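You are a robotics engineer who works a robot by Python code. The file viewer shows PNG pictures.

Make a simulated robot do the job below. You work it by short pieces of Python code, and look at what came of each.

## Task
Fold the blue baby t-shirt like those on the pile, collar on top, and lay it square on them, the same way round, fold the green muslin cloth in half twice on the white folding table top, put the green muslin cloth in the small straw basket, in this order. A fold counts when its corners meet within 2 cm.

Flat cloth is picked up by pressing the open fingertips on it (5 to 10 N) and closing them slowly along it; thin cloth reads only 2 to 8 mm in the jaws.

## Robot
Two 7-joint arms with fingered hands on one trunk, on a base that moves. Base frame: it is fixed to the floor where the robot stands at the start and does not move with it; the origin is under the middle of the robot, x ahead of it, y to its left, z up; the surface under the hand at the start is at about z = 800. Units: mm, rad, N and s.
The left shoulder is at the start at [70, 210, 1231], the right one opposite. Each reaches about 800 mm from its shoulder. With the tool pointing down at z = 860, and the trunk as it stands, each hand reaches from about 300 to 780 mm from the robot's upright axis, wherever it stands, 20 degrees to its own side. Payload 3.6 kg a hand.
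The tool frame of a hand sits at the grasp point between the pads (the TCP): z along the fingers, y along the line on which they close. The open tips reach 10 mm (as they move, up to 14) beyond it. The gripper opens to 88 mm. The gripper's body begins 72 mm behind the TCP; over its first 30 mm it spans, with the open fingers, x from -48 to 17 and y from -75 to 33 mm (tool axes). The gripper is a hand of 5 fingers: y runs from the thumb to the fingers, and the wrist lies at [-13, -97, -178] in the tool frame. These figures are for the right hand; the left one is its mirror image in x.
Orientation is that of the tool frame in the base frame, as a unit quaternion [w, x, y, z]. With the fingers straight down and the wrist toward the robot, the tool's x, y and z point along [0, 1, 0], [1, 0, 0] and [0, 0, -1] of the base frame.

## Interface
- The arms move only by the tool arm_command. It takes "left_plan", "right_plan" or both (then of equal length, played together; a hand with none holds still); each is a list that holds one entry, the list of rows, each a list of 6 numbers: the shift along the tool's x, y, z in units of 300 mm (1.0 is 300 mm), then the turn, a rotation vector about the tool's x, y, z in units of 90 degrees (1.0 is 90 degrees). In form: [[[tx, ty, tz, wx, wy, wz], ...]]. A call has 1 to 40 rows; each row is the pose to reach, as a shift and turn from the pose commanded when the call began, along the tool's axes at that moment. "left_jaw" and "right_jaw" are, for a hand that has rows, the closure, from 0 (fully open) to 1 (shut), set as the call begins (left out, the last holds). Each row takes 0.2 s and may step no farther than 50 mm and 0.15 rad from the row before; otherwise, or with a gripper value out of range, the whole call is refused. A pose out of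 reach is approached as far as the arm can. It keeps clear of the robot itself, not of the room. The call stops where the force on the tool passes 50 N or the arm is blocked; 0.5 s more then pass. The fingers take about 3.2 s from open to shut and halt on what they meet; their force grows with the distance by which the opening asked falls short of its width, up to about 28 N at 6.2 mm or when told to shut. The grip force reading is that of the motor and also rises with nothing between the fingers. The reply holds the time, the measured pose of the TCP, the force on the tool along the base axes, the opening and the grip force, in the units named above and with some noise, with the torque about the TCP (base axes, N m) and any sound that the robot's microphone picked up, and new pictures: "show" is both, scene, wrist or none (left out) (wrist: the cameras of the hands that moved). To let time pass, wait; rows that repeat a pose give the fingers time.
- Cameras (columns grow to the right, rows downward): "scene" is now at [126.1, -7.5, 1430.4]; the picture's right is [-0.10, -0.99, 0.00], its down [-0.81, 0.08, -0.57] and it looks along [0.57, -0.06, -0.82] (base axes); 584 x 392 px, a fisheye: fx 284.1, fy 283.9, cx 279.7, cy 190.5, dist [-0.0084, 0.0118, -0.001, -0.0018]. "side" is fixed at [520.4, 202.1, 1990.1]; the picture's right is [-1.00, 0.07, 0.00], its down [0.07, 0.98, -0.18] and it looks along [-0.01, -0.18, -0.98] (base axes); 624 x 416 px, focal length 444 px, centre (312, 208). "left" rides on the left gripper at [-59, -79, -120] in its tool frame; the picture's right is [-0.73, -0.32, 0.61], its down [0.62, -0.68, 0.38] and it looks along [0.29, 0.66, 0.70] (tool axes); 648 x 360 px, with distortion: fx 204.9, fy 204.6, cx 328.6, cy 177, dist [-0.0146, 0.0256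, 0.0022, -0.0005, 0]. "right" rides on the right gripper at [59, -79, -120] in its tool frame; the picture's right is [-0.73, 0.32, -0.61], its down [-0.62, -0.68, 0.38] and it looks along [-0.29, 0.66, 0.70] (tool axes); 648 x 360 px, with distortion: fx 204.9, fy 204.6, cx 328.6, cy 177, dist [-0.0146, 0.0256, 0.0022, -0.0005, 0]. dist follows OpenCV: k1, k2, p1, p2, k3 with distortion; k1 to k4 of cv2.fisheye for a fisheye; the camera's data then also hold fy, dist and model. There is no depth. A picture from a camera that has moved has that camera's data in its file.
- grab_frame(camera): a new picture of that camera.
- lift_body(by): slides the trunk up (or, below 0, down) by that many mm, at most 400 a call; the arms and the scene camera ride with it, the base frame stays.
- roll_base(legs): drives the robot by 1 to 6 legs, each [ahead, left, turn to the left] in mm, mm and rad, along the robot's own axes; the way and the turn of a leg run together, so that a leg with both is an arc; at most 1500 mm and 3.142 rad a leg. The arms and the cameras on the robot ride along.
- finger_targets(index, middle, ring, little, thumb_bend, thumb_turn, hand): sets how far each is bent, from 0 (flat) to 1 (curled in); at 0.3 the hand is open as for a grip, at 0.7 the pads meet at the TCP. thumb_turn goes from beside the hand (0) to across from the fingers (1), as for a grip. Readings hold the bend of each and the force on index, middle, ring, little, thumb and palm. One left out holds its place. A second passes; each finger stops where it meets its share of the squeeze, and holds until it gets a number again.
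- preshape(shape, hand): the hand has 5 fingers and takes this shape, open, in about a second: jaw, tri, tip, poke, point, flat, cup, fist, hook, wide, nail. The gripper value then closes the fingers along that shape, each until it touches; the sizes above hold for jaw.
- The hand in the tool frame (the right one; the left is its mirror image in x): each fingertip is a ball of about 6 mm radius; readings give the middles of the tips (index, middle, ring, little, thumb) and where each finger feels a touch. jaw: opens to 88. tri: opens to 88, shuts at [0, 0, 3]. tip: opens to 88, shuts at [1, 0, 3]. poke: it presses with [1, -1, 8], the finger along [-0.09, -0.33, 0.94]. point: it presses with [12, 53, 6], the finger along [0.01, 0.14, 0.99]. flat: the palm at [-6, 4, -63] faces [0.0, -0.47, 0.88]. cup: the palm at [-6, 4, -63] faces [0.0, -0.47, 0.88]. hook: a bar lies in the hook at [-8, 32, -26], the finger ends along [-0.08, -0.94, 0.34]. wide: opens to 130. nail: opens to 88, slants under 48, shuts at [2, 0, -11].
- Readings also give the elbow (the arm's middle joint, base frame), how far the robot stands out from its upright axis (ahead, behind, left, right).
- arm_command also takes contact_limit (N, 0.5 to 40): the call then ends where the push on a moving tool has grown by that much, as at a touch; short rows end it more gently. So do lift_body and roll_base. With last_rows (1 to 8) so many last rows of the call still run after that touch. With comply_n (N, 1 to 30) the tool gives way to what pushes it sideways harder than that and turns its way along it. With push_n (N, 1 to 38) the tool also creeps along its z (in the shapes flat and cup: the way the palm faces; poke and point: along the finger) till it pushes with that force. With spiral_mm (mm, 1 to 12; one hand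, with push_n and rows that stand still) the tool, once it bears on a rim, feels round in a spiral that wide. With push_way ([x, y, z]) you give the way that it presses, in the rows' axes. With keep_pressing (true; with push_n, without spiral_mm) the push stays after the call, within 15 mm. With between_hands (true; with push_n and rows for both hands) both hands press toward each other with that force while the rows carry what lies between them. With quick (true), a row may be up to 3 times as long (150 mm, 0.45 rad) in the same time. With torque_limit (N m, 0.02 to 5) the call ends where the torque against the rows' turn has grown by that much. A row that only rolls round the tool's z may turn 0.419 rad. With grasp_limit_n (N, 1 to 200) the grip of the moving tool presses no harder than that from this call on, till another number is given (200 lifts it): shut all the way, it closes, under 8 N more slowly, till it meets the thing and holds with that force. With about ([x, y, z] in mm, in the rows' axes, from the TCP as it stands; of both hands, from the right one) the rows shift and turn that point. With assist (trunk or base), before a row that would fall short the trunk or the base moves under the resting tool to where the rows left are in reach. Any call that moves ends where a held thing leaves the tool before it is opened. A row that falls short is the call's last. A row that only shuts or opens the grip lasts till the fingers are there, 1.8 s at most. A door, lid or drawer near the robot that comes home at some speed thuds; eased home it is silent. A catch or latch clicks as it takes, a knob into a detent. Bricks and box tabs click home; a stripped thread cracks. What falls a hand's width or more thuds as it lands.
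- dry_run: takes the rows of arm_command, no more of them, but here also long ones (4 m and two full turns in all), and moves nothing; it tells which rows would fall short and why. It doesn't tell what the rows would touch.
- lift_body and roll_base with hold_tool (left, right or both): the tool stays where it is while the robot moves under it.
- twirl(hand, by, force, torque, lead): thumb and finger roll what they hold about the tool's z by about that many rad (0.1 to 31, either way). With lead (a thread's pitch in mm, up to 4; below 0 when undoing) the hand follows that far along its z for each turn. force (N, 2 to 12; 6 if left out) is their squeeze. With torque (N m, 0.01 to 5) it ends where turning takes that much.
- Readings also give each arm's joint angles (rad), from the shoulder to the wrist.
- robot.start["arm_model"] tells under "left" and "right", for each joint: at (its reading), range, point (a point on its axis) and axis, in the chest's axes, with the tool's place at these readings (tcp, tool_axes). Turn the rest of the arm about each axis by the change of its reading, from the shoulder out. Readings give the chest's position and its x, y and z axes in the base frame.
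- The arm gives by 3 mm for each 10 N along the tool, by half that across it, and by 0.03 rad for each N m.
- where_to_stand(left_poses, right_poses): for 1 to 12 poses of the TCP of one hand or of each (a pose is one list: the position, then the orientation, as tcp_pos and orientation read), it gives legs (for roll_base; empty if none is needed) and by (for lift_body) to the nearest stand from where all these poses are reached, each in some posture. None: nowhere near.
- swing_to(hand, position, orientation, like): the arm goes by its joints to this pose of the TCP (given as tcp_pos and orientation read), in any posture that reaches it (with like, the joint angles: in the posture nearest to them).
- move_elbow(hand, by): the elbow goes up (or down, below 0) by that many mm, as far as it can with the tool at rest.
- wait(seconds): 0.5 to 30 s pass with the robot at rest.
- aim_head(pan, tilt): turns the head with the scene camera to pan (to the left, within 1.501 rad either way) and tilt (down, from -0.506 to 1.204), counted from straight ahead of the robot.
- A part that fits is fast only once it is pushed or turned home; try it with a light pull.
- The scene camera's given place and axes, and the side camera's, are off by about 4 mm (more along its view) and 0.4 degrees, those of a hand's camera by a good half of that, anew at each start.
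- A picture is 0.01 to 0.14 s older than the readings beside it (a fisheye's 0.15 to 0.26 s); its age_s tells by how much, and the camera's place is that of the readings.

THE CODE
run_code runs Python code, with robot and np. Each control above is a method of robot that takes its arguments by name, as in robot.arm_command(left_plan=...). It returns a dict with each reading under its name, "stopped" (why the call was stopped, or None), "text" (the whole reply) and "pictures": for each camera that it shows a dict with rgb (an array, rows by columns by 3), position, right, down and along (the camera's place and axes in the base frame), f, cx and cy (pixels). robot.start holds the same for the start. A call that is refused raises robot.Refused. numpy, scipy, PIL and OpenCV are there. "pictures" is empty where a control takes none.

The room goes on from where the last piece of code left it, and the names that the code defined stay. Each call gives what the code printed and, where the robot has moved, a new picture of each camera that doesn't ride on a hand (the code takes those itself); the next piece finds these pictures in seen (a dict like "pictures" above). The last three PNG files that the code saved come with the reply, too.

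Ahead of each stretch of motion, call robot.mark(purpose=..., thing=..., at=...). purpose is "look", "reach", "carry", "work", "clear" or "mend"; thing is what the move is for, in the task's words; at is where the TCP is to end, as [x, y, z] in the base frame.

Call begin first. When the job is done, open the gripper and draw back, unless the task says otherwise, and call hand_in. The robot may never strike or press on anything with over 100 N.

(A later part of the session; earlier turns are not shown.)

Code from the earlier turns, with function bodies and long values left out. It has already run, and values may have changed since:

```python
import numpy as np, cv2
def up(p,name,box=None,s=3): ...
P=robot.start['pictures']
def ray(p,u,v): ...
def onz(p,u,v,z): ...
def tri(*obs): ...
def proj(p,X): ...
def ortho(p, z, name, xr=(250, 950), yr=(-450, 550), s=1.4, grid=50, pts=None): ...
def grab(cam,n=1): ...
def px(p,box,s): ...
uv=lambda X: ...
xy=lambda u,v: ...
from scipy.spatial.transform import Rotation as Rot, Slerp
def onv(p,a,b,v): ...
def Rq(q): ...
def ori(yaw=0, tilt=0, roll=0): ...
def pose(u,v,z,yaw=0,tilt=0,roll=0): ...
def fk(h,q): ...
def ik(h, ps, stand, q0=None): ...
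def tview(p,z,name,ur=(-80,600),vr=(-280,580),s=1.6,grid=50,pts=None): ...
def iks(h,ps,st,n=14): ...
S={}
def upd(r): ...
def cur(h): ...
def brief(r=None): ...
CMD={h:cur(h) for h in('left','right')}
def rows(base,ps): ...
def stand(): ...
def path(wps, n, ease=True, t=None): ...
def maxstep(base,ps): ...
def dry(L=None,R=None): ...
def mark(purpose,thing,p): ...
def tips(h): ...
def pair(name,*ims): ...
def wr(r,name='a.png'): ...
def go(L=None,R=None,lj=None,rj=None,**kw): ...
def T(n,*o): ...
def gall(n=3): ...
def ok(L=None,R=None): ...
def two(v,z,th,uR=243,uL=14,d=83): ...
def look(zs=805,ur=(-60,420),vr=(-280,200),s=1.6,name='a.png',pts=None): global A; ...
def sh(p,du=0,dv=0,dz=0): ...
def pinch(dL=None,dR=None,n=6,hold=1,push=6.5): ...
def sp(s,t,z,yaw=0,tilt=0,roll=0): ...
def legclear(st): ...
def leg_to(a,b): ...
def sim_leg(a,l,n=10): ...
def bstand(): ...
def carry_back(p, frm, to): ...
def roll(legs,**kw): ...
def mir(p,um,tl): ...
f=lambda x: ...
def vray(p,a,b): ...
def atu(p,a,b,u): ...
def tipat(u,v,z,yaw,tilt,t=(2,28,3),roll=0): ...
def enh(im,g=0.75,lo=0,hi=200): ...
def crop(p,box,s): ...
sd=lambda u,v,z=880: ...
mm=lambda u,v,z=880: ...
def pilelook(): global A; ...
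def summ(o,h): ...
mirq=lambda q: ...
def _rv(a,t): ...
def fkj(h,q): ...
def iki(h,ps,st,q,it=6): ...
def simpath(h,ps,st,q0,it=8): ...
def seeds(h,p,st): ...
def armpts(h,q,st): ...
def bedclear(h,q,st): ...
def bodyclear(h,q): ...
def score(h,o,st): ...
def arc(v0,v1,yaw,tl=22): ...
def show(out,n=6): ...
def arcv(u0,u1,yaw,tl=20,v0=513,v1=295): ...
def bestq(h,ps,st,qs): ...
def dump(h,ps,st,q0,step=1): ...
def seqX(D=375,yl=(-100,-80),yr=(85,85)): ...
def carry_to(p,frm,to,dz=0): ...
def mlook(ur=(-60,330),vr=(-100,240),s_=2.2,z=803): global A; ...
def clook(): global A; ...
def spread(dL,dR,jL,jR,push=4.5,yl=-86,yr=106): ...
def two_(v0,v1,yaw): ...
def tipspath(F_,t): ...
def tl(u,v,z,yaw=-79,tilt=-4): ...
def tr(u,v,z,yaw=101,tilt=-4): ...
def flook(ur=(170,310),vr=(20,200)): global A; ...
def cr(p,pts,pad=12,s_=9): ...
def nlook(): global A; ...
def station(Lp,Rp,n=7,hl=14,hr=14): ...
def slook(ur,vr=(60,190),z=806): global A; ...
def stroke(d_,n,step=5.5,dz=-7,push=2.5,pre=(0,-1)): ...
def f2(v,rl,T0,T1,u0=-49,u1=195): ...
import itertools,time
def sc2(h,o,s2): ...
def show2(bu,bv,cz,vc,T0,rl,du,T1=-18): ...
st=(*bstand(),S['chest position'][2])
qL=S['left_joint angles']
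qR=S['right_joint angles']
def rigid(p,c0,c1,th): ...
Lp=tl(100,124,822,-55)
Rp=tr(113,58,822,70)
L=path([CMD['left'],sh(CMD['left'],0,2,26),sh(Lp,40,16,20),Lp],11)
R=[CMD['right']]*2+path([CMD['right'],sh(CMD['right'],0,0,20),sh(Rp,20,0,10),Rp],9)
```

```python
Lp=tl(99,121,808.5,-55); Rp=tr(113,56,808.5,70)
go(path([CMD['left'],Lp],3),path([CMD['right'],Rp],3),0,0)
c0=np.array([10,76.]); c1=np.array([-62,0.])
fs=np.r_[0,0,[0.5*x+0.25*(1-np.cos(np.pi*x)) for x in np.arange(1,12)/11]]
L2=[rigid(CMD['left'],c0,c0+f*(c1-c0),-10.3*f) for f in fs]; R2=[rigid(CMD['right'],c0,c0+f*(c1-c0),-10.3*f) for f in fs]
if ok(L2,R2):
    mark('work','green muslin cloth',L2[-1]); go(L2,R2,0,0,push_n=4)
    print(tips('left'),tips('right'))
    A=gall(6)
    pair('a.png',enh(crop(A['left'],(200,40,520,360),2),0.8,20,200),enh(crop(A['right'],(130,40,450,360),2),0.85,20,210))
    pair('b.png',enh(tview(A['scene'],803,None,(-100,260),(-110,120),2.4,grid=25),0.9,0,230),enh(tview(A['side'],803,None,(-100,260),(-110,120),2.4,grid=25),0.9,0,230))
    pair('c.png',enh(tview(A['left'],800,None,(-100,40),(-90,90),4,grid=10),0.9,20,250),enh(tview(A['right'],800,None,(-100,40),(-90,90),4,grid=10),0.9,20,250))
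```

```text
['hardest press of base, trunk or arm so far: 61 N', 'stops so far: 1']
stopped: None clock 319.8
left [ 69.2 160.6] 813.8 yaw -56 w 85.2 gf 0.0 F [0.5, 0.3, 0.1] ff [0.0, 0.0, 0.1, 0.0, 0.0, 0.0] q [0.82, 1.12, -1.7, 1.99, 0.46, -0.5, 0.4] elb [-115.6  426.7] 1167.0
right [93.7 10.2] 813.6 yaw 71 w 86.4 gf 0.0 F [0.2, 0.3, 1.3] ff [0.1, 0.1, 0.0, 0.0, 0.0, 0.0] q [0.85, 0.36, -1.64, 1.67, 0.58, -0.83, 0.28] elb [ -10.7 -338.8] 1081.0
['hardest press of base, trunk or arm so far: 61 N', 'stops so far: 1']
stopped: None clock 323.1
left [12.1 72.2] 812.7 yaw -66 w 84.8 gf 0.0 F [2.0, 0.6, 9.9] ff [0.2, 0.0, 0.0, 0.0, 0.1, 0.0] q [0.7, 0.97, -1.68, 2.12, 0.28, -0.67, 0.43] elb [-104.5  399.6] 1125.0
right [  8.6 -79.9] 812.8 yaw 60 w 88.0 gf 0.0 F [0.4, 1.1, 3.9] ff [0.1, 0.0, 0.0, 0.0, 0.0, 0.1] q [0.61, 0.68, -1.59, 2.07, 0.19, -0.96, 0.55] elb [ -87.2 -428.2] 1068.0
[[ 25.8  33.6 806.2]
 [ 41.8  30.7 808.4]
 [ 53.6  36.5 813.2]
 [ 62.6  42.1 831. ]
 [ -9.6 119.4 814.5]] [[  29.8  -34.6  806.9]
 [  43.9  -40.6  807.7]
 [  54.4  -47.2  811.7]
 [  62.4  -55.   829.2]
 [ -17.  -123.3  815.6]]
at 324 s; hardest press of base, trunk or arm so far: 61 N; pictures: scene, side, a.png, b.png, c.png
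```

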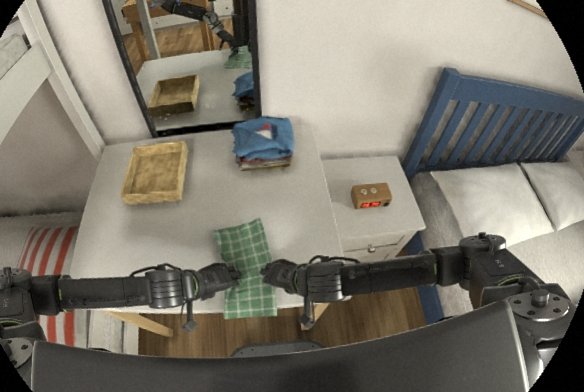

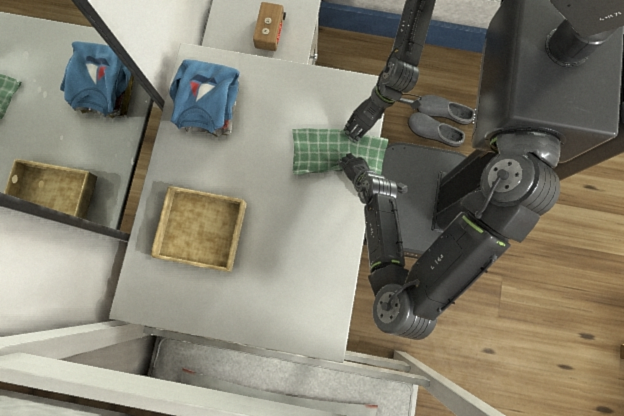

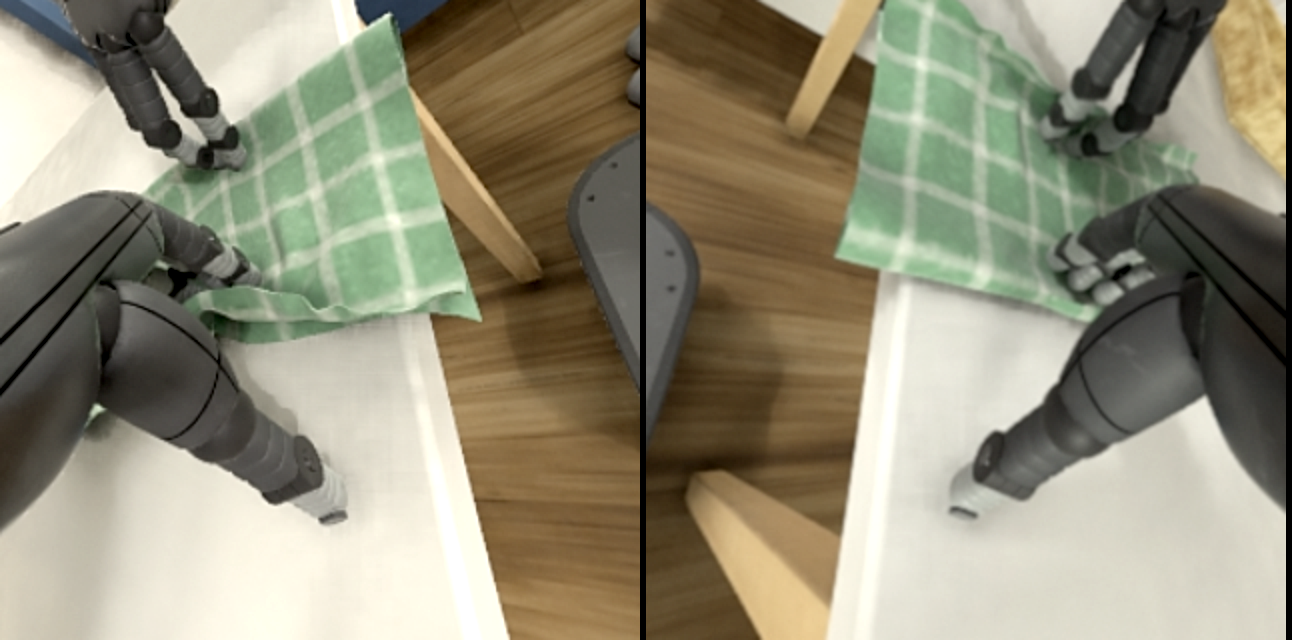

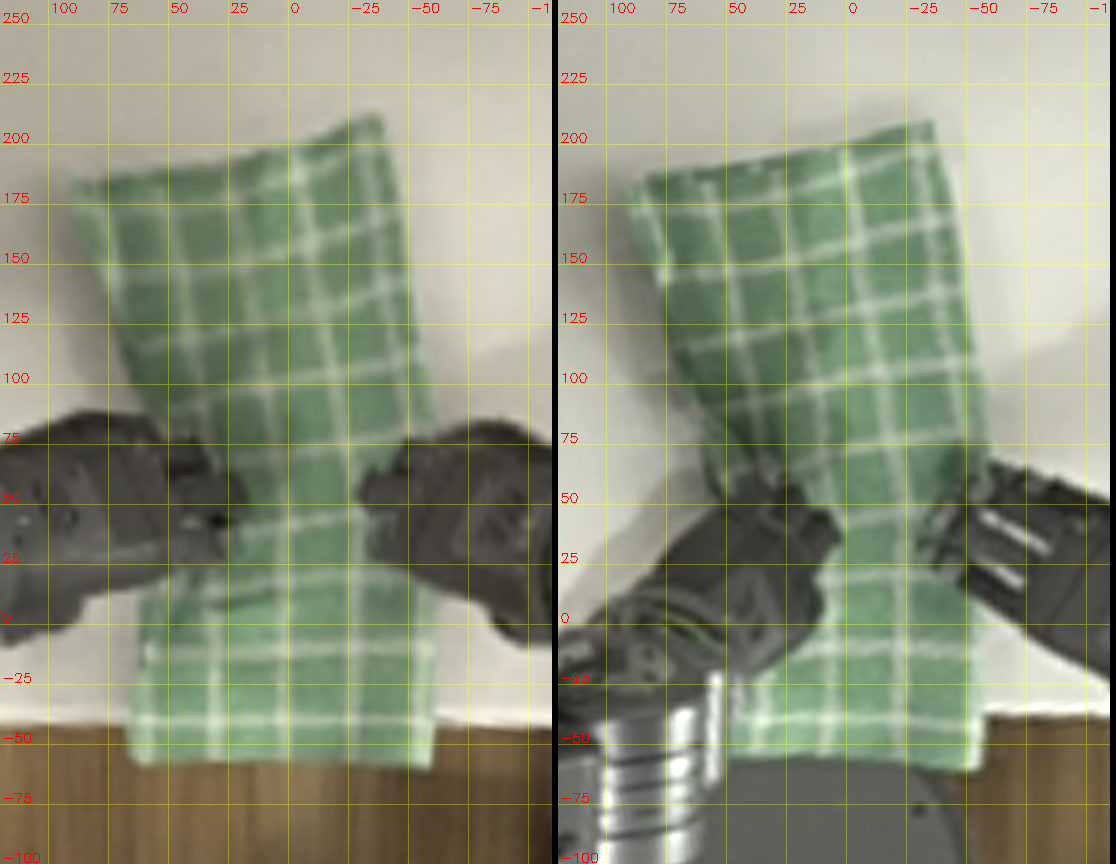

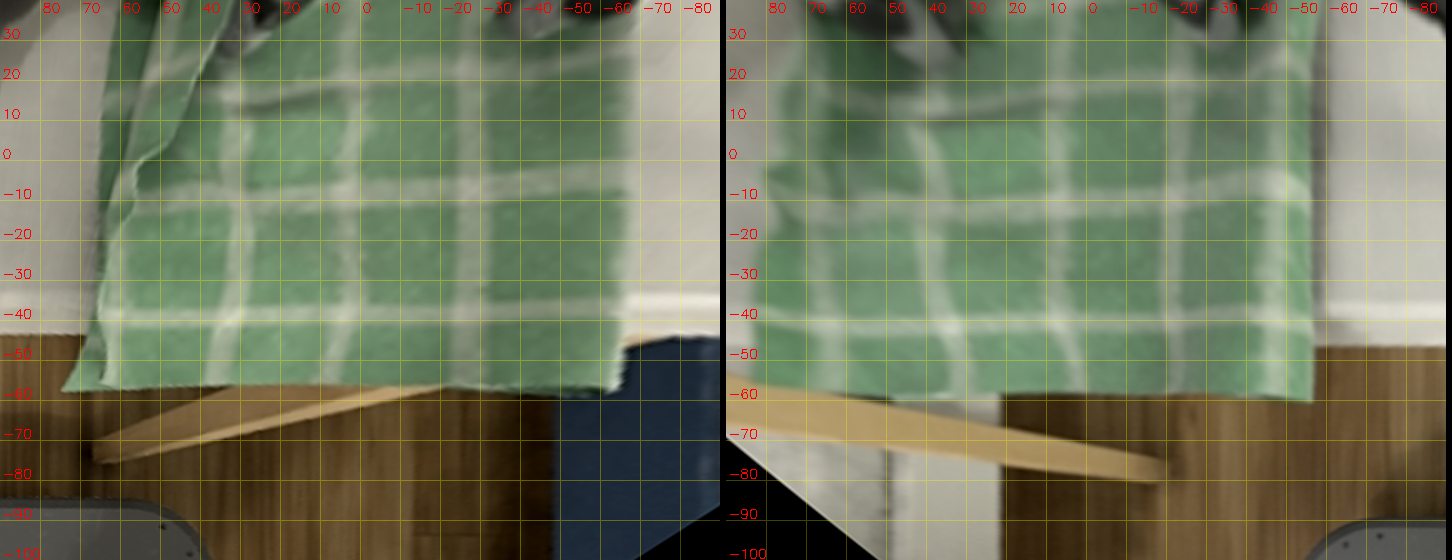

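```python
L2=[sh(CMD['left'],-7*f,15*f,0.8) for f in (0.15,0.45,0.8,1,1)]; R2=[sh(CMD['right'],-6*f,13*f) for f in (0.15,0.45,0.8,1,1)]
go(L2,R2,0,0,push_n=3.5)
L=path([CMD['left'],sh(CMD['left'],0,0,22),sh(CMD['left'],-2,6,55)],4); R=path([CMD['right'],sh(CMD['right'],0,0,22),sh(CMD['right'],-2,-6,55)],4)
mark('clear','green muslin cloth',L[-1]); go(L,R,0,0)
def elook(ur=(-100,260),vr=(-110,120),ur2=(-100,60),vr2=(-80,100),z=800):
    global A
    A=gall(6)
    pair('a.png',enh(crop(A['left'],(200,40,520,360),2),0.8,20,200),enh(crop(A['right'],(130,40,450,360),2),0.85,20,210))
    pair('b.png',enh(tview(A['scene'],803,None,ur,vr,2.4,grid=25),0.9,0,230),enh(tview(A['side'],803,None,ur,vr,2.4,grid=25),0.9,0,230))
    pair('c.png',enh(tview(A['left'],z,None,ur2,vr2,4,grid=10),0.9,20,250),enh(tview(A['right'],z,None,ur2,vr2,4,grid=10),0.9,20,250))
elook()
```

```text
['hardest press of base, trunk or arm so far: 61 N', 'stops so far: 1']
stopped: None clock 325.3
left [ 3.1 86.8] 813.6 yaw -66 w 85.4 gf 0.0 F [-0.5, -1.2, 2.7] ff [0.0, 0.1, 0.1, 0.0, 0.1, 0.0] q [0.69, 1.02, -1.69, 2.14, 0.28, -0.65, 0.41] elb [-113.1  408.8] 1134.0
right [  2.6 -67.1] 812.6 yaw 60 w 87.4 gf 0.0 F [0.0, -0.7, 5.2] ff [0.0, 0.0, 0.0, 0.0, 0.0, 0.0] q [0.59, 0.64, -1.59, 2.06, 0.18, -0.99, 0.56] elb [ -86.7 -417.8] 1060.0
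['hardest press of base, trunk or arm so far: 61 N', 'stops so far: 1']
stopped: None clock 326.8
left [ 2.  93.4] 867.1 yaw -66 w 88.0 gf 0.0 F [-0.3, 0.3, 0.1] ff [0.0, 0.0, 0.1, 0.1, 0.1, 0.1] q [0.78, 1.12, -1.67, 2.32, 0.39, -0.74, 0.37] elb [-118.5  426. ] 1162.0
right [  1.2 -73.4] 866.1 yaw 60 w 86.0 gf 0.1 F [-0.7, 0.3, -0.2] ff [0.1, 0.0, 0.0, 0.1, 0.0, 0.0] q [0.65, 0.69, -1.55, 2.24, 0.27, -1.13, 0.55] elb [ -77.5 -429.9] 1077.0
at 327 s; hardest press of base, trunk or arm so far: 61 N; pictures: scene, side, a.png, b.png, c.png
```

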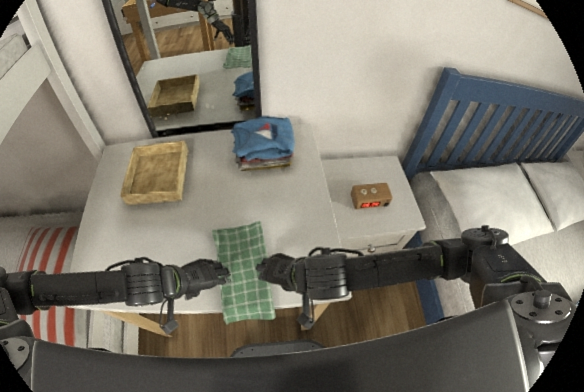

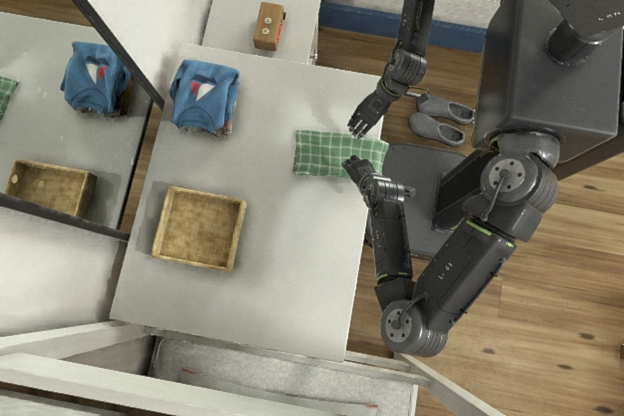

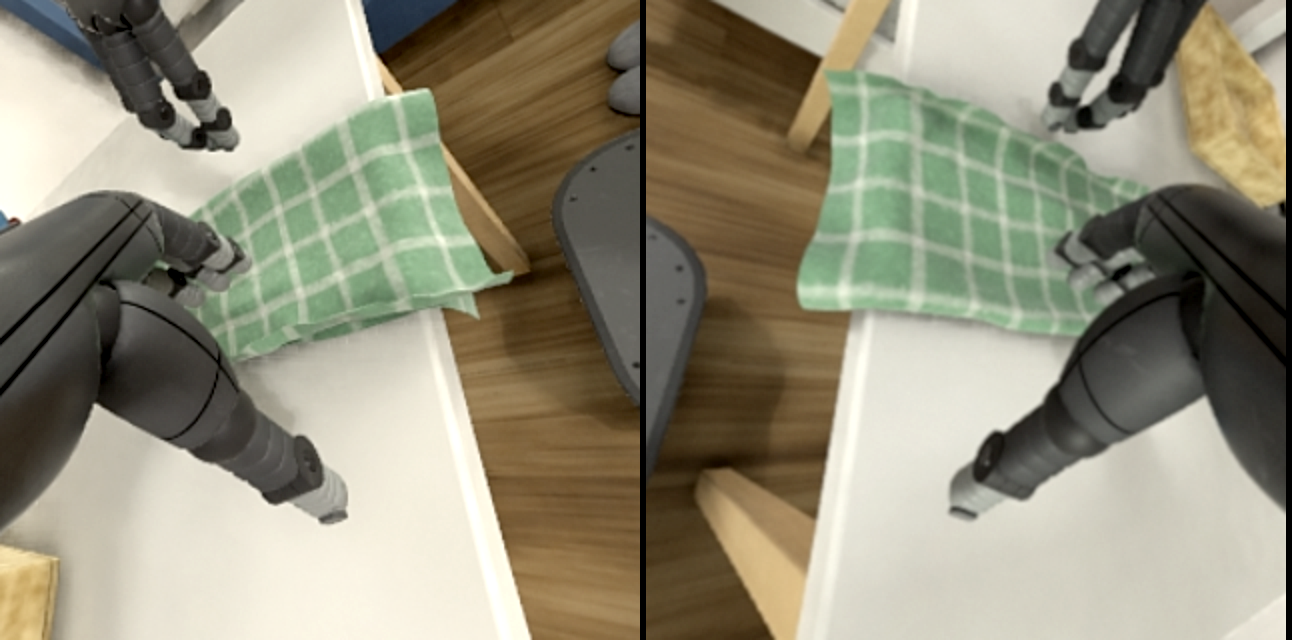

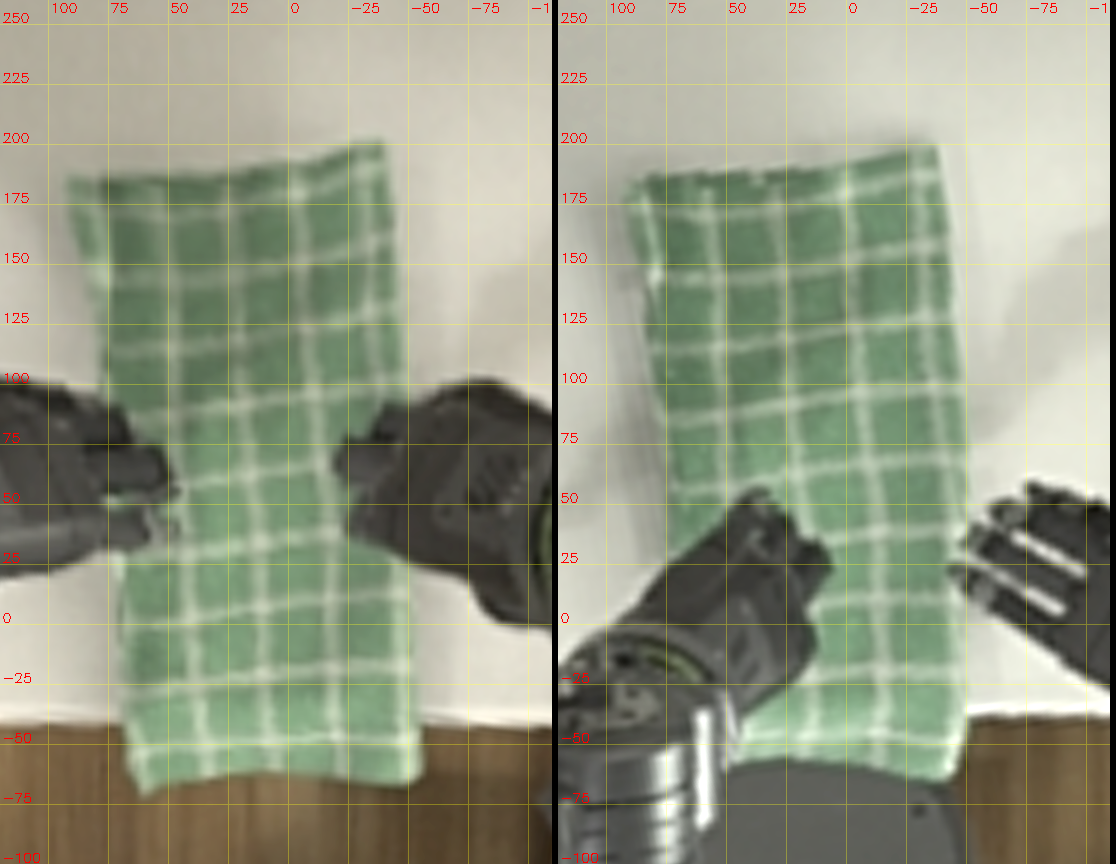

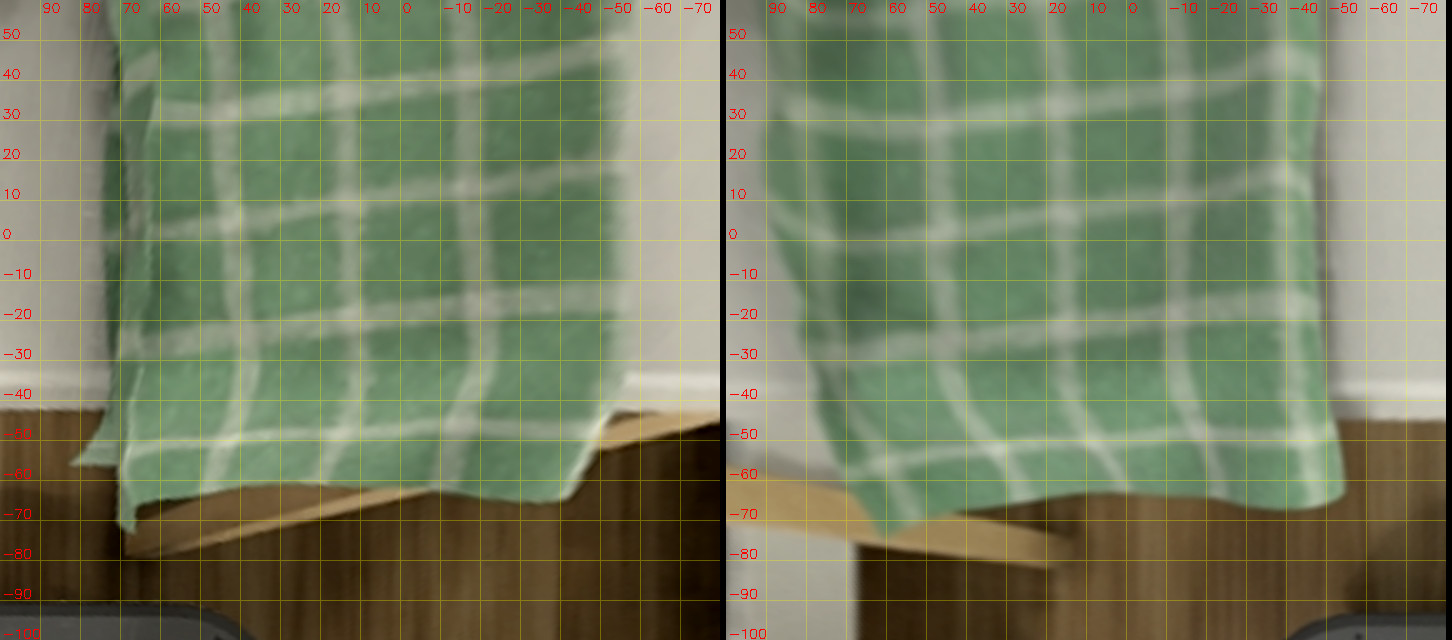

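```python
A=gall(10)
bl=(370,70,470,210); br=(190,65,290,205)
pair('a.png',enh(crop(A['left'],bl,7),0.8,10,220),enh(crop(A['right'],br,7),0.8,10,220))
for k in A: print(k,uv(A[k]['position']),A[k]['position'][2])
```

```text
side [ 75.2 395.4] 1990.1
scene [-176.1  -53.5] 1478.1
right [-97.3 -95.9] 983.3
left [-95.2 126.9] 984.5
at 327 s; hardest press of base, trunk or arm so far: 61 N; pictures: a.png
```

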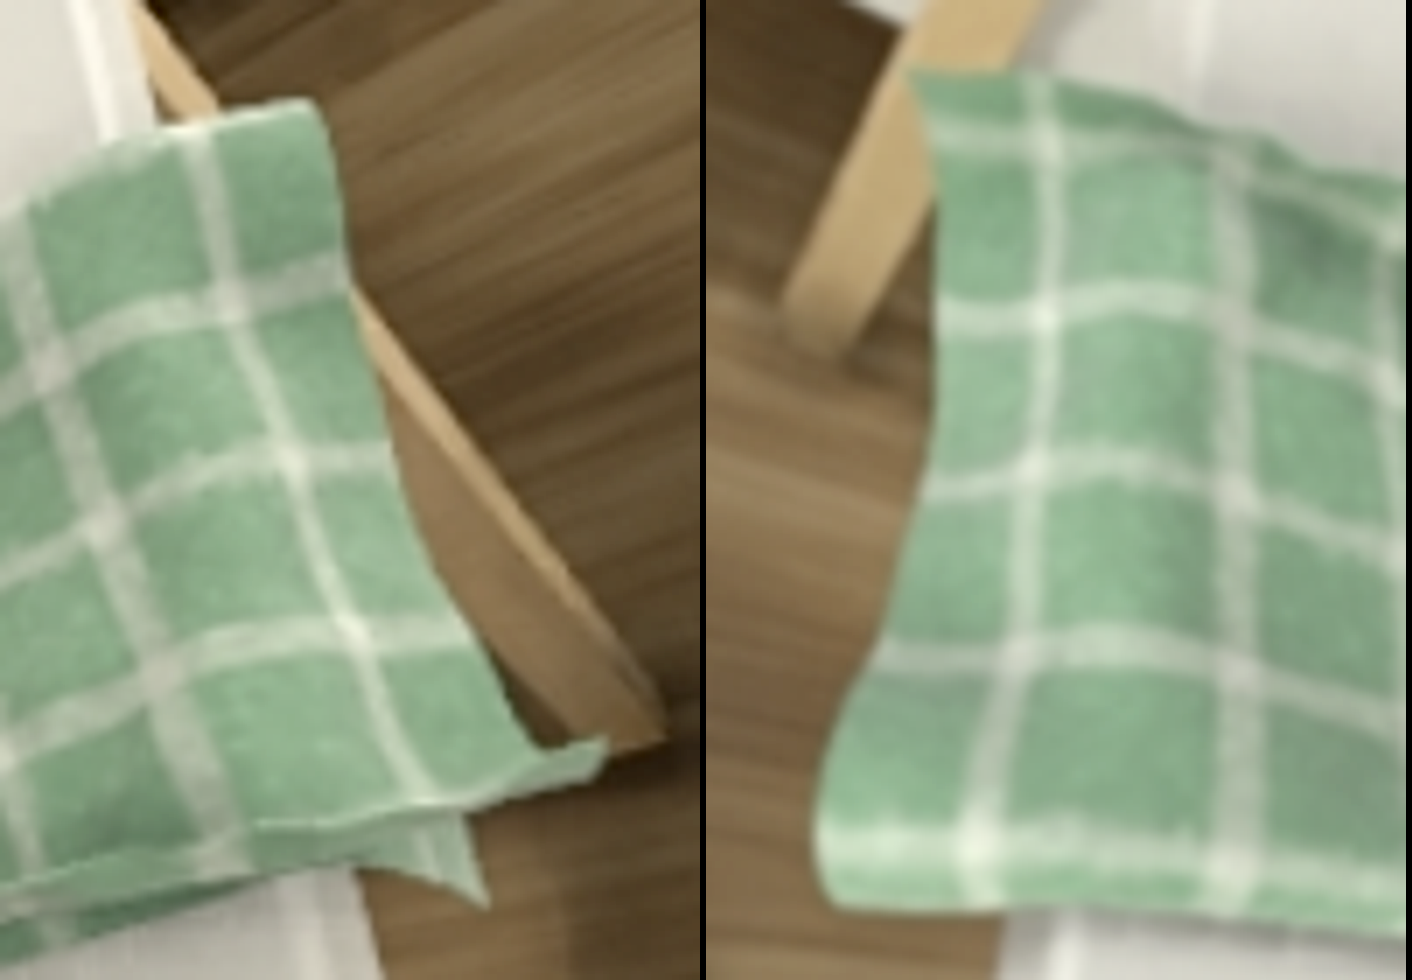

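```python
fl=px(A['left'],bl,7); fr0=px(A['right'],br,7); fr=lambda a,b:fr0(a-706,b)
np.set_printoptions(precision=1,suppress=True)
T('corner top',fl(610,738),fr(905,68))
T('e45',fl(472,632),fr(937,312))
T('e75',fl(390,455),fr(922,490))
T('e105',fl(348,268),fr(880,655))
T('fold',fl(322,110),fr(815,830))
T('x45',fl(355,632),fr(1045,315))
T('x75',fl(292,462),fr(1033,465))
T('x105',fl(228,305),fr(1018,655))
T('y45',fl(160,675),fr(1230,322))
T('y75',fl(105,525),fr(1238,497))
T('y105',fl(48,372),fr(1238,670))
for z in (800,790,780,775,770): print(z,uv(onz(*fl(488,908),z)))
for z in (800,790,780,775,770): print('table lower edge',z,uv(onz(*fl(370,930),z)),uv(onz(*fr(1000,950),z)))
print('top edge',uv(onz(*fl(315,940),799)),uv(onz(*fr(1062,950),799)))
```

```text
corner top [-73.6  65.3] 795.1 [0.5, 0.5]
e45 [-60.7  40. ] 779.2 [0.8, 0.8]
e75 [-58.2   9.9] 781.3 [1.1, 1.1]
e105 [-61.2 -18.8] 788.5 [0.5, 0.5]
fold [-65.2 -44.5] 793.2 [0.4, 0.4]
x45 [-48.9  39. ] 790.5 [0.9, 0.9]
x75 [-48.   12.1] 794.4 [1.0, 1.0]
x105 [-46. -17.] 796.3 [1.3, 1.3]
y45 [-26.3  41.3] 804.2 [1.4, 1.4]
y75 [-21.7  13.8] 802.5 [0.8, 0.8]
y105 [-19.6 -14.5] 805.7 [1.3, 1.3]
800 [-56.   82.8]
790 [-53.9  80.4]
780 [-51.8  78. ]
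775 [-50.7  76.8]
770 [-49.7  75.6]
table lower edge 800 [-42.4  82.1] [-44.8 -57.1]
table lower edge 790 [-39.5  79.7] [-41.9 -55. ]
table lower edge 780 [-36.6  77.2] [-39.  -52.9]
table lower edge 775 [-35.2  76. ] [-37.6 -51.8]
table lower edge 770 [-33.8  74.8] [-36.2 -50.8]
top edge [-35.2  81.4] [-37.1 -55.8]
at 327 s; hardest press of base, trunk or arm so far: 61 N; pictures: none, as the robot has not moved
```

```python
pair('a.png',tview(A['side'],0,None,(-1250,100),(-700,800),0.5,grid=100),tview(P['side'],0,None,(-1250,100),(-700,800),0.5,grid=100))
pair('b.png',enh(crop(A['scene'],(110,0,270,140),6),0.9,0,220),enh(crop(P['scene'],(130,0,300,140),5),0.9,0,220))
st=(*bstand(),S['chest position'][2]); qL=S['left_joint angles']; qR=S['right_joint angles']
def f3(v,rl,T0,T1,u0=-50,u1=180):
    Tt=lambda f:T0-f*(T0-T1)
    return [pose(u0-35,v,790,0,T0,rl),pose(u0+20,v,787,0,T0,rl),pose(u0,v,808,0,T0,rl),pose(u0+20,v,855,0,Tt(.15),rl),pose(u0+75,v,895,0,Tt(.36),rl),pose(u1-90,v,900,0,Tt(.6),rl),pose(u1-30,v,865,0,Tt(.85),rl),pose(u1,v,830,0,T1,rl),pose(u1+30,v,850,0,T1,rl)]
res=[]
for bu,bv,cz,T0,rl in itertools.product((-450,-490,-530,-570),(-20,10),(1279,1230,1180),(50,58),(14,20)):
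    s2=(bu,bv,0,cz); T1=-15; q1={}; a=[]
    for h,q0,sg,v in(('left',qL,1,54),('right',qR,-1,-32)):
        W_=f3(v,-sg*rl,T0,T1); c0=carry_to(cur(h),st[:3],s2[:3],cz-st[3])
        pre=path([c0,W_[0]],12,ease=False)
        o=simpath(h,pre+path(W_[:5],8,ease=False),s2,q0,5); a.append(sc2(h,o,s2)); q1[h]=(o[-1][0],W_)
    if min(a)<0.05: continue
    for du in (0,70,110):
        s3=(bu+du,bv,0,cz); b=[]
        for h in('left','right'):
            q0,W_=q1[h]; W2=[sh(W_[4],du,0,0)]+(W_[5:] if du<60 else W_[6:])
            o=simpath(h,path(W2,8,ease=False),s3,q0,5); b.append(sc2(h,o,s3))
        res.append((min(a+b),(bu,bv,cz,T0,rl,du),np.round(a+b,2)))
res.sort(key=lambda x:-x[0]); np.set_printoptions(precision=2,suppress=True)
for T_ in(58,50):
    for x in [x for x in res if x[1][3]==T_][:9]: print(x[1],x[2])
```

```text
(-490, -20, 1279, 58, 14, 110) [0.25 0.31 0.3  0.26]
(-450, -20, 1279, 58, 20, 70) [0.24 0.3  0.4  0.37]
(-450, -20, 1279, 58, 20, 110) [0.24 0.3  0.37 0.31]
(-450, -20, 1279, 58, 14, 70) [0.24 0.28 0.31 0.26]
(-490, -20, 1230, 58, 20, 70) [0.24 0.3  0.35 0.29]
(-490, -20, 1279, 58, 20, 70) [0.23 0.31 0.37 0.25]
(-490, -20, 1279, 58, 20, 110) [0.23 0.31 0.4  0.37]
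(-450, -20, 1230, 58, 20, 70) [0.23 0.29 0.28 0.22]
(-490, -20, 1230, 58, 20, 110) [0.24 0.3  0.28 0.21]
(-490, -20, 1279, 50, 20, 70) [0.25 0.31 0.37 0.25]
(-490, -20, 1279, 50, 20, 110) [0.25 0.31 0.4  0.36]
(-490, -20, 1279, 50, 14, 110) [0.25 0.31 0.3  0.25]
(-530, -20, 1230, 50, 20, 110) [0.25 0.31 0.39 0.28]
(-450, -20, 1279, 50, 20, 70) [0.24 0.3  0.4  0.36]
(-450, -20, 1279, 50, 20, 110) [0.24 0.3  0.37 0.3 ]
(-450, -20, 1279, 50, 14, 70) [0.24 0.3  0.31 0.25]
(-490, -20, 1230, 50, 20, 70) [0.24 0.3  0.35 0.28]
(-490, -20, 1230, 50, 20, 110) [0.24 0.3  0.29 0.21]
at 327 s; hardest press of base, trunk or arm so far: 61 N; pictures: a.png, b.png
```

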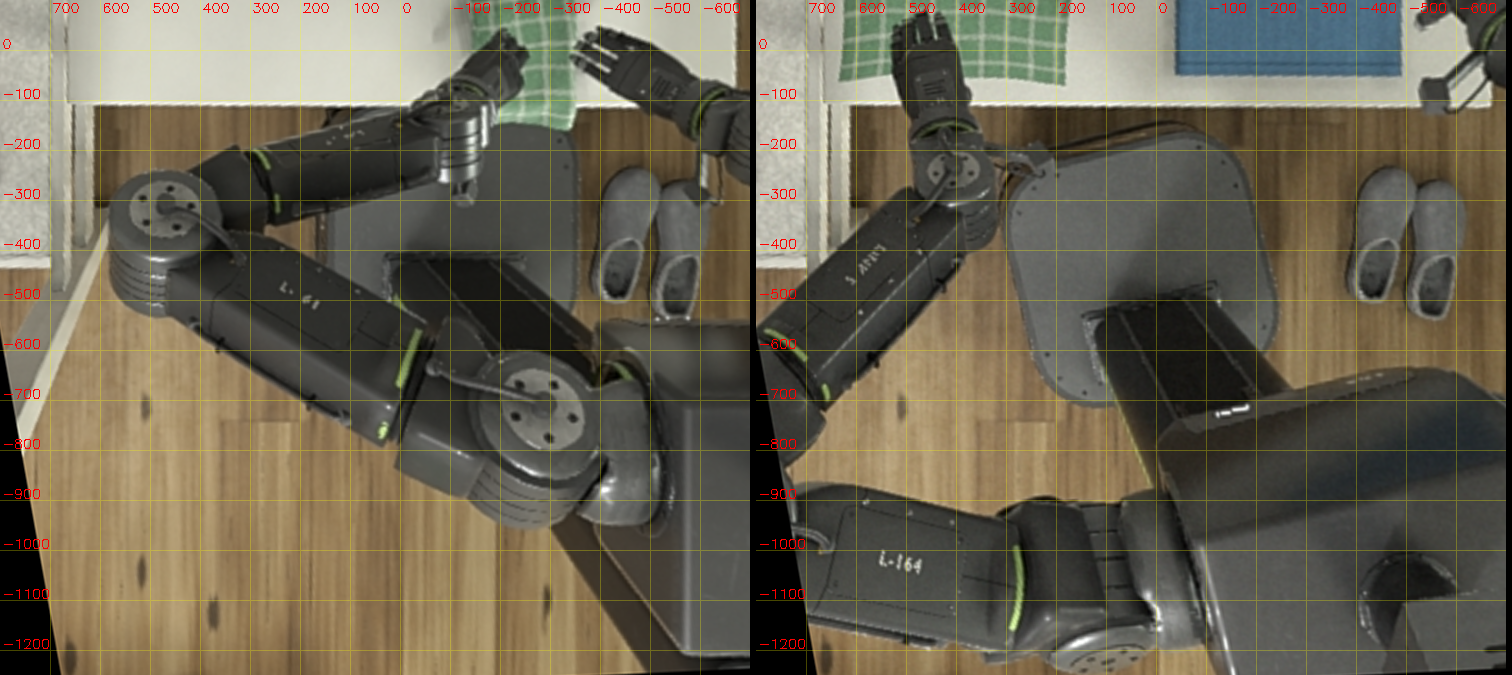

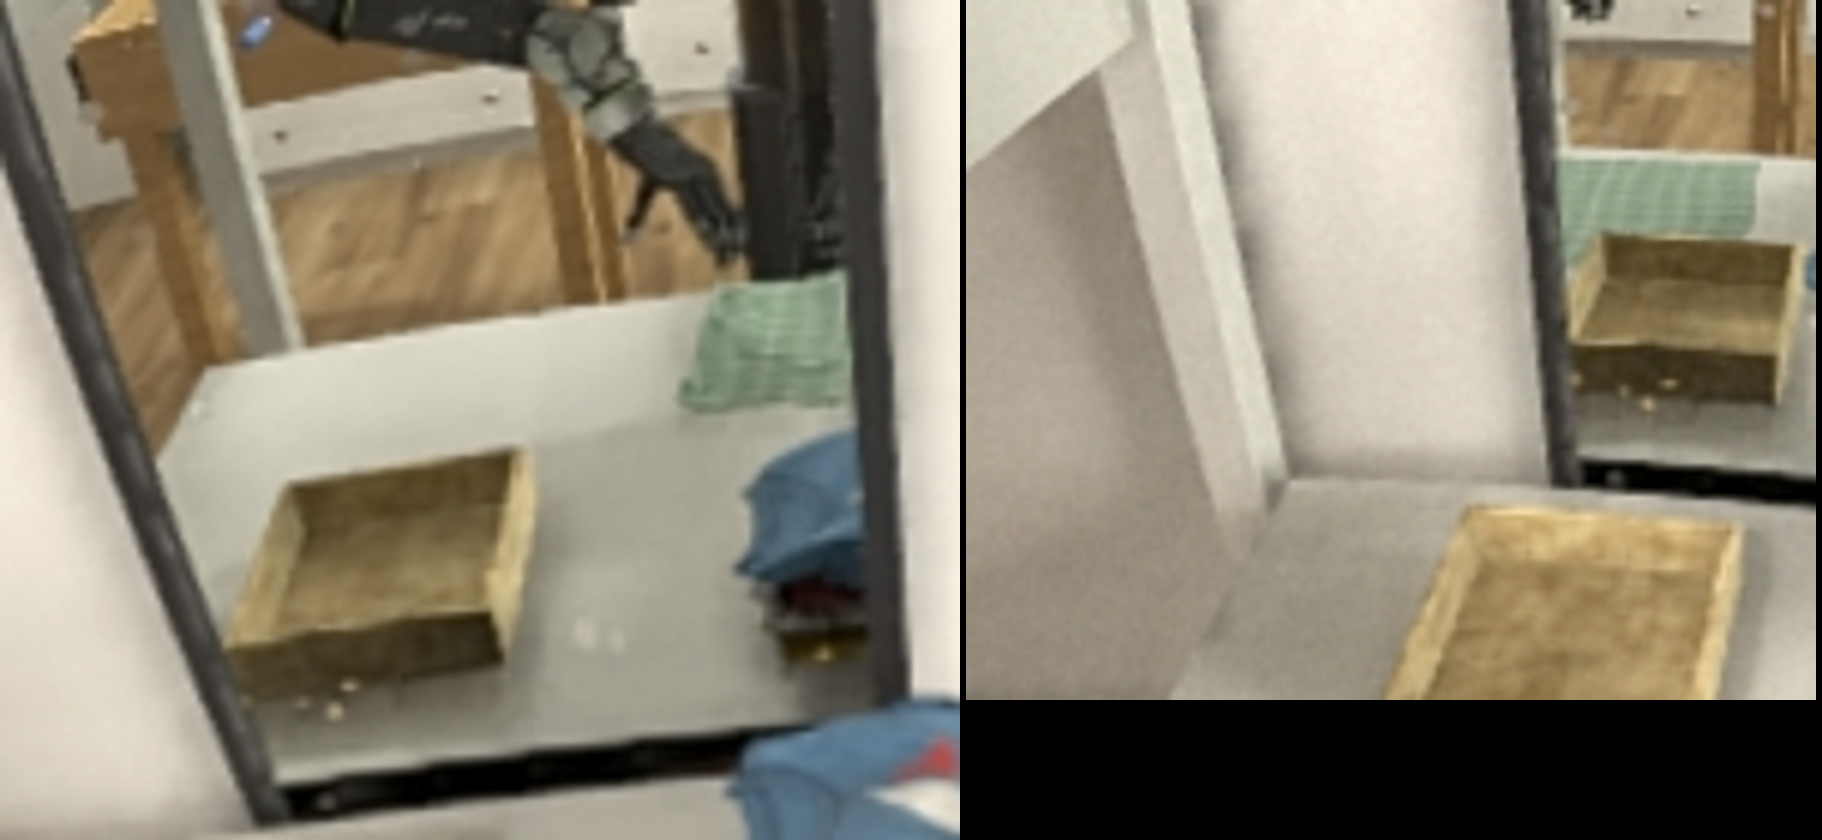

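```python
T0=62; RL=23
def th(u,v,z,sg,T_=None): return tipat(u,v,z,0,T0 if T_ is None else T_,t=(0,-35,2),roll=-sg*RL)
def seq(v,sg,c0,du,T1=-15):
    Tt=lambda f:T0-f*(T0-T1); rl=-sg*RL
    pre=path([c0,th(-118,v+sg*14,772,sg,T0-10),th(-84,v,762,sg)],16,t=[0,0.75,1])
    a=path([th(-84,v,762,sg),th(-43,v,763,sg),th(-56,v,787,sg),pose(-56,v,808,0,T0,rl),pose(-35,v,855,0,Tt(.15),rl),pose(20,v,890,0,Tt(.36),rl)],10,ease=False)
    b=path([pose(20+du,v,890,0,Tt(.36),rl),pose(145,v,868,0,Tt(.8),rl),pose(178,v,830,0,T1,rl),pose(210,v,850,0,T1,rl)],8,ease=False)
    return pre,a,b
def handpts(p,h,g=35):
    m=-1 if h=='left' else 1
    return np.array([p[0]+p[1].apply([m*x,y,z]) for x,y,z in[(5,g,2),(0,-g,1),(10,45,-35),(10,-45,-70),(10,20,-80),(59,-79,-120),(-13,-97,-178)]])
for bu,bv in((-450,-25),(-475,-25),(-475,-5),(-500,-15)):
    s2=(bu,bv,0,st[3]); du=85; s3=(bu+du,bv,0,st[3]); out=[]; PP={}
    for h,q0,sg,v in(('left',qL,1,42),('right',qR,-1,-34)):
        pre,a,b=seq(v,sg,carry_to(cur(h),st[:3],s2[:3]),du); PP[h]=pre
        o=simpath(h,pre+a,s2,q0,6); o2=simpath(h,b,s3,o[-1][0],6)
        print((bu,bv),h,round(sc2(h,o,s2),2),round(sc2(h,o2,s3),2),summ(o,h),'body',round(min(bodyclear(h,x[0]) for x in o)),np.round(o[17][0],2),np.round(maxstep(carry_to(cur(h),st[:3],s2[:3]),pre),3))
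    dm=[np.linalg.norm(handpts(l,'left')[:,None]-handpts(r_,'right')[None],axis=2).min() for l,r_ in zip(PP['left'],PP['right'])]; print(np.round(dm))
```

```text
(-450, -25) left 0.17 0.4 err 0 marg 0.17(j7) elb v 274..447 z 986..1156 u -452..-274 body 104 [ 0.01  0.38 -0.98  1.22 -2.24 -0.97  2.83] [10.4   0.15]
(-450, -25) right 0.29 0.4 err 0 marg 0.29(j7) elb v -430..-294 z 979..1077 u -418..-236 body 86 [ 0.08  0.28 -1.11  1.15 -2.12 -1.02  2.71] [8.6  0.14]
[71. 72. 75. 78. 82. 87. 90. 90. 91. 93. 94. 86. 79. 73. 67. 63.]
(-475, -25) left 0.14 0.4 err 0 marg 0.14(j7) elb v 265..446 z 983..1156 u -468..-298 body 106 [ 0.07  0.36 -0.98  1.16 -2.23 -0.95  2.87] [11.7   0.15]
(-475, -25) right 0.24 0.4 err 0 marg 0.24(j7) elb v -430..-284 z 976..1078 u -443..-260 body 89 [ 0.12  0.24 -1.07  1.08 -2.15 -0.98  2.76] [10.1   0.14]
[71. 73. 76. 79. 83. 88. 91. 91. 92. 93. 94. 86. 79. 73. 67. 63.]
(-475, -5) left 0.16 0.4 err 0 marg 0.16(j7) elb v 259..465 z 978..1155 u -479..-298 body 97 [ 0.07  0.31 -0.98  1.14 -2.23 -0.95  2.84] [12.9   0.15]
(-475, -5) right 0.21 0.4 err 0 marg 0.21(j7) elb v -417..-278 z 979..1079 u -448..-260 body 89 [ 0.1   0.29 -1.04  1.11 -2.18 -0.97  2.79] [10.2   0.14]
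[71. 73. 76. 79. 84. 88. 91. 92. 92. 93. 95. 85. 79. 72. 67. 63.]
(-500, -15) left -0.08 0.4 err 0 marg 0.07(j2) elb v 102..455 z 979..1155 u -548..-322 body 38 [-0.09 -0.31  0.28  1.07 -0.88  0.93  0.62] [13.9   0.15]
(-500, -15) right 0.18 0.34 err 0 marg 0.18(j7) elb v -422..-263 z 973..1079 u -468..-284 body 90 [ 0.16  0.23 -1.03  1.02 -2.19 -0.95  2.83] [12.    0.14]
[71. 73. 76. 79. 83. 88. 91. 92. 92. 93. 95. 85. 79. 72. 67. 63.]
at 327 s; hardest press of base, trunk or arm so far: 61 N; pictures: none, as the robot has not moved
```

```python
for T0,RL,cz,bu in((56,22,1279,-450),(56,22,1230,-470),(60,22,1230,-470),(60,22,1180,-490),(56,22,1180,-490)):
    s2=(bu,-25,0,cz); du=95; s3=(bu+du,-25,0,cz)
    for h,q0,sg,v in(('left',qL,1,42),('right',qR,-1,-34)):
        pre,a,b=seq(v,sg,carry_to(cur(h),st[:3],s2[:3],cz-st[3]),du)
        o=simpath(h,pre+a,s2,q0,6); o2=simpath(h,b,s3,o[-1][0],6); Q=np.array([x[0] for x in o+o2])
        print((T0,cz,bu),h,round(sc2(h,o,s2),2),round(sc2(h,o2,s3),2),'body',round(min(bodyclear(h,x[0]) for x in o)),'maxdq',np.abs(np.diff(Q[:26],axis=0)).max().round(2),'q5',Q[[8,12,15,17,20,22,25],4],'q6',Q[[8,12,15,17,20,22,25],5],'q7max',Q[:,6].max().round(2))
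```

```text
(56, 1279, -450) left 0.23 0.4 body 104 maxdq 0.54 q5 [-1.75 -2.08 -2.17 -2.15 -2.03 -1.57 -0.53] q6 [-0.34 -0.77 -0.88 -0.83 -0.68 -0.29 -0.59] q7max 2.76
(56, 1279, -450) right 0.3 0.37 body 87 maxdq 0.33 q5 [-1.43 -1.92 -2.02 -2.   -1.87 -1.43 -0.59] q6 [-0.55 -0.86 -0.95 -0.9  -0.78 -0.52 -0.67] q7max 2.61
(56, 1230, -470) left 0.22 0.32 body 104 maxdq 0.45 q5 [-1.3  -1.88 -2.01 -1.98 -1.81 -1.06 -0.35] q6 [-0.45 -0.68 -0.77 -0.71 -0.58 -0.4  -0.72] q7max 2.58
(56, 1230, -470) right 0.29 0.26 body 85 maxdq 0.31 q5 [-1.15 -1.75 -1.88 -1.85 -1.68 -1.11 -0.43] q6 [-0.62 -0.77 -0.85 -0.79 -0.69 -0.57 -0.81] q7max 2.43
(60, 1230, -470) left 0.22 0.32 body 103 maxdq 0.43 q5 [-1.5  -1.99 -2.1  -2.07 -1.91 -1.24 -0.43] q6 [-0.42 -0.75 -0.85 -0.79 -0.63 -0.35 -0.68] q7max 2.64
(60, 1230, -470) right 0.28 0.26 body 84 maxdq 0.3 q5 [-1.3  -1.86 -1.97 -1.94 -1.77 -1.24 -0.5 ] q6 [-0.6  -0.83 -0.92 -0.86 -0.73 -0.54 -0.76] q7max 2.5
(60, 1180, -490) left 0.21 0.23 body 99 maxdq 0.37 q5 [-1.16 -1.75 -1.9  -1.87 -1.62 -0.91 -0.27] q6 [-0.53 -0.69 -0.77 -0.71 -0.58 -0.55 -0.81] q7max 2.45
(60, 1180, -490) right 0.25 0.16 body 79 maxdq 0.31 q5 [-1.05 -1.67 -1.81 -1.78 -1.55 -0.95 -0.34] q6 [-0.67 -0.76 -0.82 -0.77 -0.67 -0.65 -0.89] q7max 2.31
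(56, 1180, -490) left 0.21 0.23 body 100 maxdq 0.38 q5 [-1.02 -1.6  -1.77 -1.74 -1.49 -0.81 -0.2 ] q6 [-0.57 -0.65 -0.71 -0.65 -0.57 -0.62 -0.85] q7max 2.36
(56, 1180, -490) right 0.26 0.16 body 80 maxdq 0.32 q5 [-0.92 -1.52 -1.7  -1.66 -1.43 -0.85 -0.27] q6 [-0.71 -0.72 -0.77 -0.71 -0.66 -0.71 -0.93] q7max 2.22
at 327 s; hardest press of base, trunk or arm so far: 61 N; pictures: none, as the robot has not moved
```

```python
T0,RL=58,22
tgt=np.array([-455,-27,0.]); frm=bstand()
robot.mark(purpose='reach',thing='green muslin cloth',at=[float(x) for x in carry_to(cur('left'),frm,tgt)[0]])
roll([leg_to(frm,tgt)])
st=(*bstand(),S['chest position'][2])
def pre_(h,v,sg): return path([CMD[h],th(-120,v+sg*14,773,sg,T0-10),th(-88,v,762,sg)],17,t=[0,0.75,1])
L=pre_('left',42,1); R=pre_('right',-34,-1)
for h,ps in(('left',L),('right',R)):
    o=simpath(h,ps,st,S[h+'_joint angles']); print(summ(o,h),o[-1][0])
print(ok(L,R))
```

```text
stopped: None clock 328.6
left [-148.4  110.5] 867.8 yaw -66 w 88.0 gf 0.0 F [0.2, -0.1, -0.1] ff [0.1, 0.0, 0.0, 0.0, 0.0, 0.0] q [0.78, 1.12, -1.67, 2.32, 0.39, -0.74, 0.37] elb [-268.2  443. ] 1162.0
right [-148.6  -56.7] 866.4 yaw 60 w 86.0 gf 0.0 F [0.7, 0.3, 0.3] ff [0.1, 0.0, 0.0, 0.0, 0.1, 0.1] q [0.65, 0.69, -1.55, 2.24, 0.27, -1.13, 0.55] elb [-224.7 -414.3] 1076.0
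[-449.5  -34.4    0.3]
err 0 marg 0.22(j4) elb v 286..441 z 992..1160 u -452..-280 [-0.11  0.44 -0.95  1.35 -2.2  -0.93  2.76]
err 0 marg 0.29(j4) elb v -432..-314 z 979..1072 u -403..-233 [ 0.01  0.31 -1.17  1.27 -2.01 -1.03  2.57]
True
at 329 s; hardest press of base, trunk or arm so far: 61 N; pictures: scene, side
```

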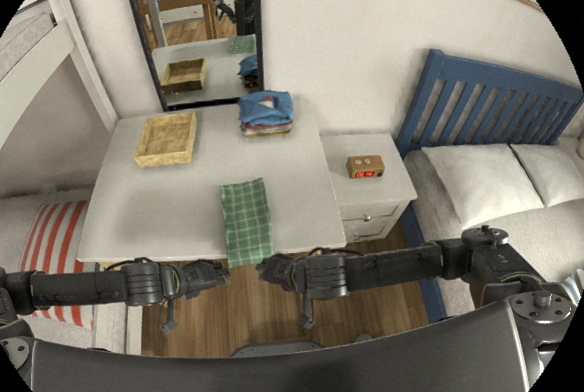

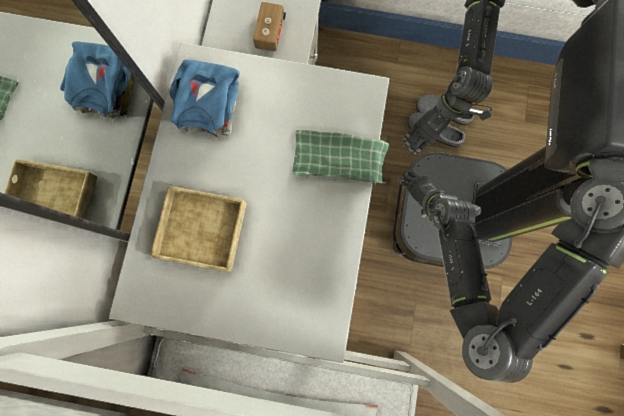

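```python
mark('reach','green muslin cloth',L[-1]); r=go(L,R,0.345,0.345)
print(tips('left'),tips('right'))
A=gall(6)
pair('a.png',enh(crop(A['left'],(200,60,480,340),3),0.7,10,220),enh(crop(A['right'],(168,60,448,340),3),0.75,10,220))
pair('b.png',enh(tview(A['scene'],803,None,(-130,230),(-110,130),2.4,grid=25),0.9,0,230),enh(tview(A['side'],803,None,(-130,230),(-110,130),2.4,grid=25),0.9,0,230))
for k in ('left','right'): print(k,uv(A[k]['position']),A[k]['position'][2])
```

```text
['hardest press of base, trunk or arm so far: 61 N', 'stops so far: 1']
stopped: None clock 332.5
left [-70.3  42.1] 792.3 yaw -19 w 57.7 gf 0.1 F [0.7, -0.7, -0.3] ff [0.1, 0.0, 0.1, 0.0, 0.1, 0.0] q [-0.09, 0.45, -1.01, 1.35, -2.14, -0.97, 2.73] elb [-389.   291.9] 993.0
right [-70.5 -35. ] 792.1 yaw 19 w 57.6 gf 0.0 F [-0.4, 1.0, 0.9] ff [0.0, 0.0, 0.0, 0.0, 0.1, 0.1] q [0.03, 0.33, -1.21, 1.28, -1.97, -1.05, 2.56] elb [-360.9 -315.6] 981.0
[[-49.8  35.9 821. ]
 [-46.2  49.8 818.1]
 [-44.3  63.6 817.8]
 [-48.7  79.5 821.2]
 [-86.4  40.6 761.2]] [[-51.1 -28.6 820.5]
 [-46.1 -41.9 818.7]
 [-44.4 -56.3 818.9]
 [-48.6 -71.4 820.5]
 [-87.6 -33.5 760.8]]
left [-226.    31.7] 796.5
right [-225.4  -24.3] 795.8
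at 333 s; hardest press of base, trunk or arm so far: 61 N; pictures: scene, side, a.png, b.png
```

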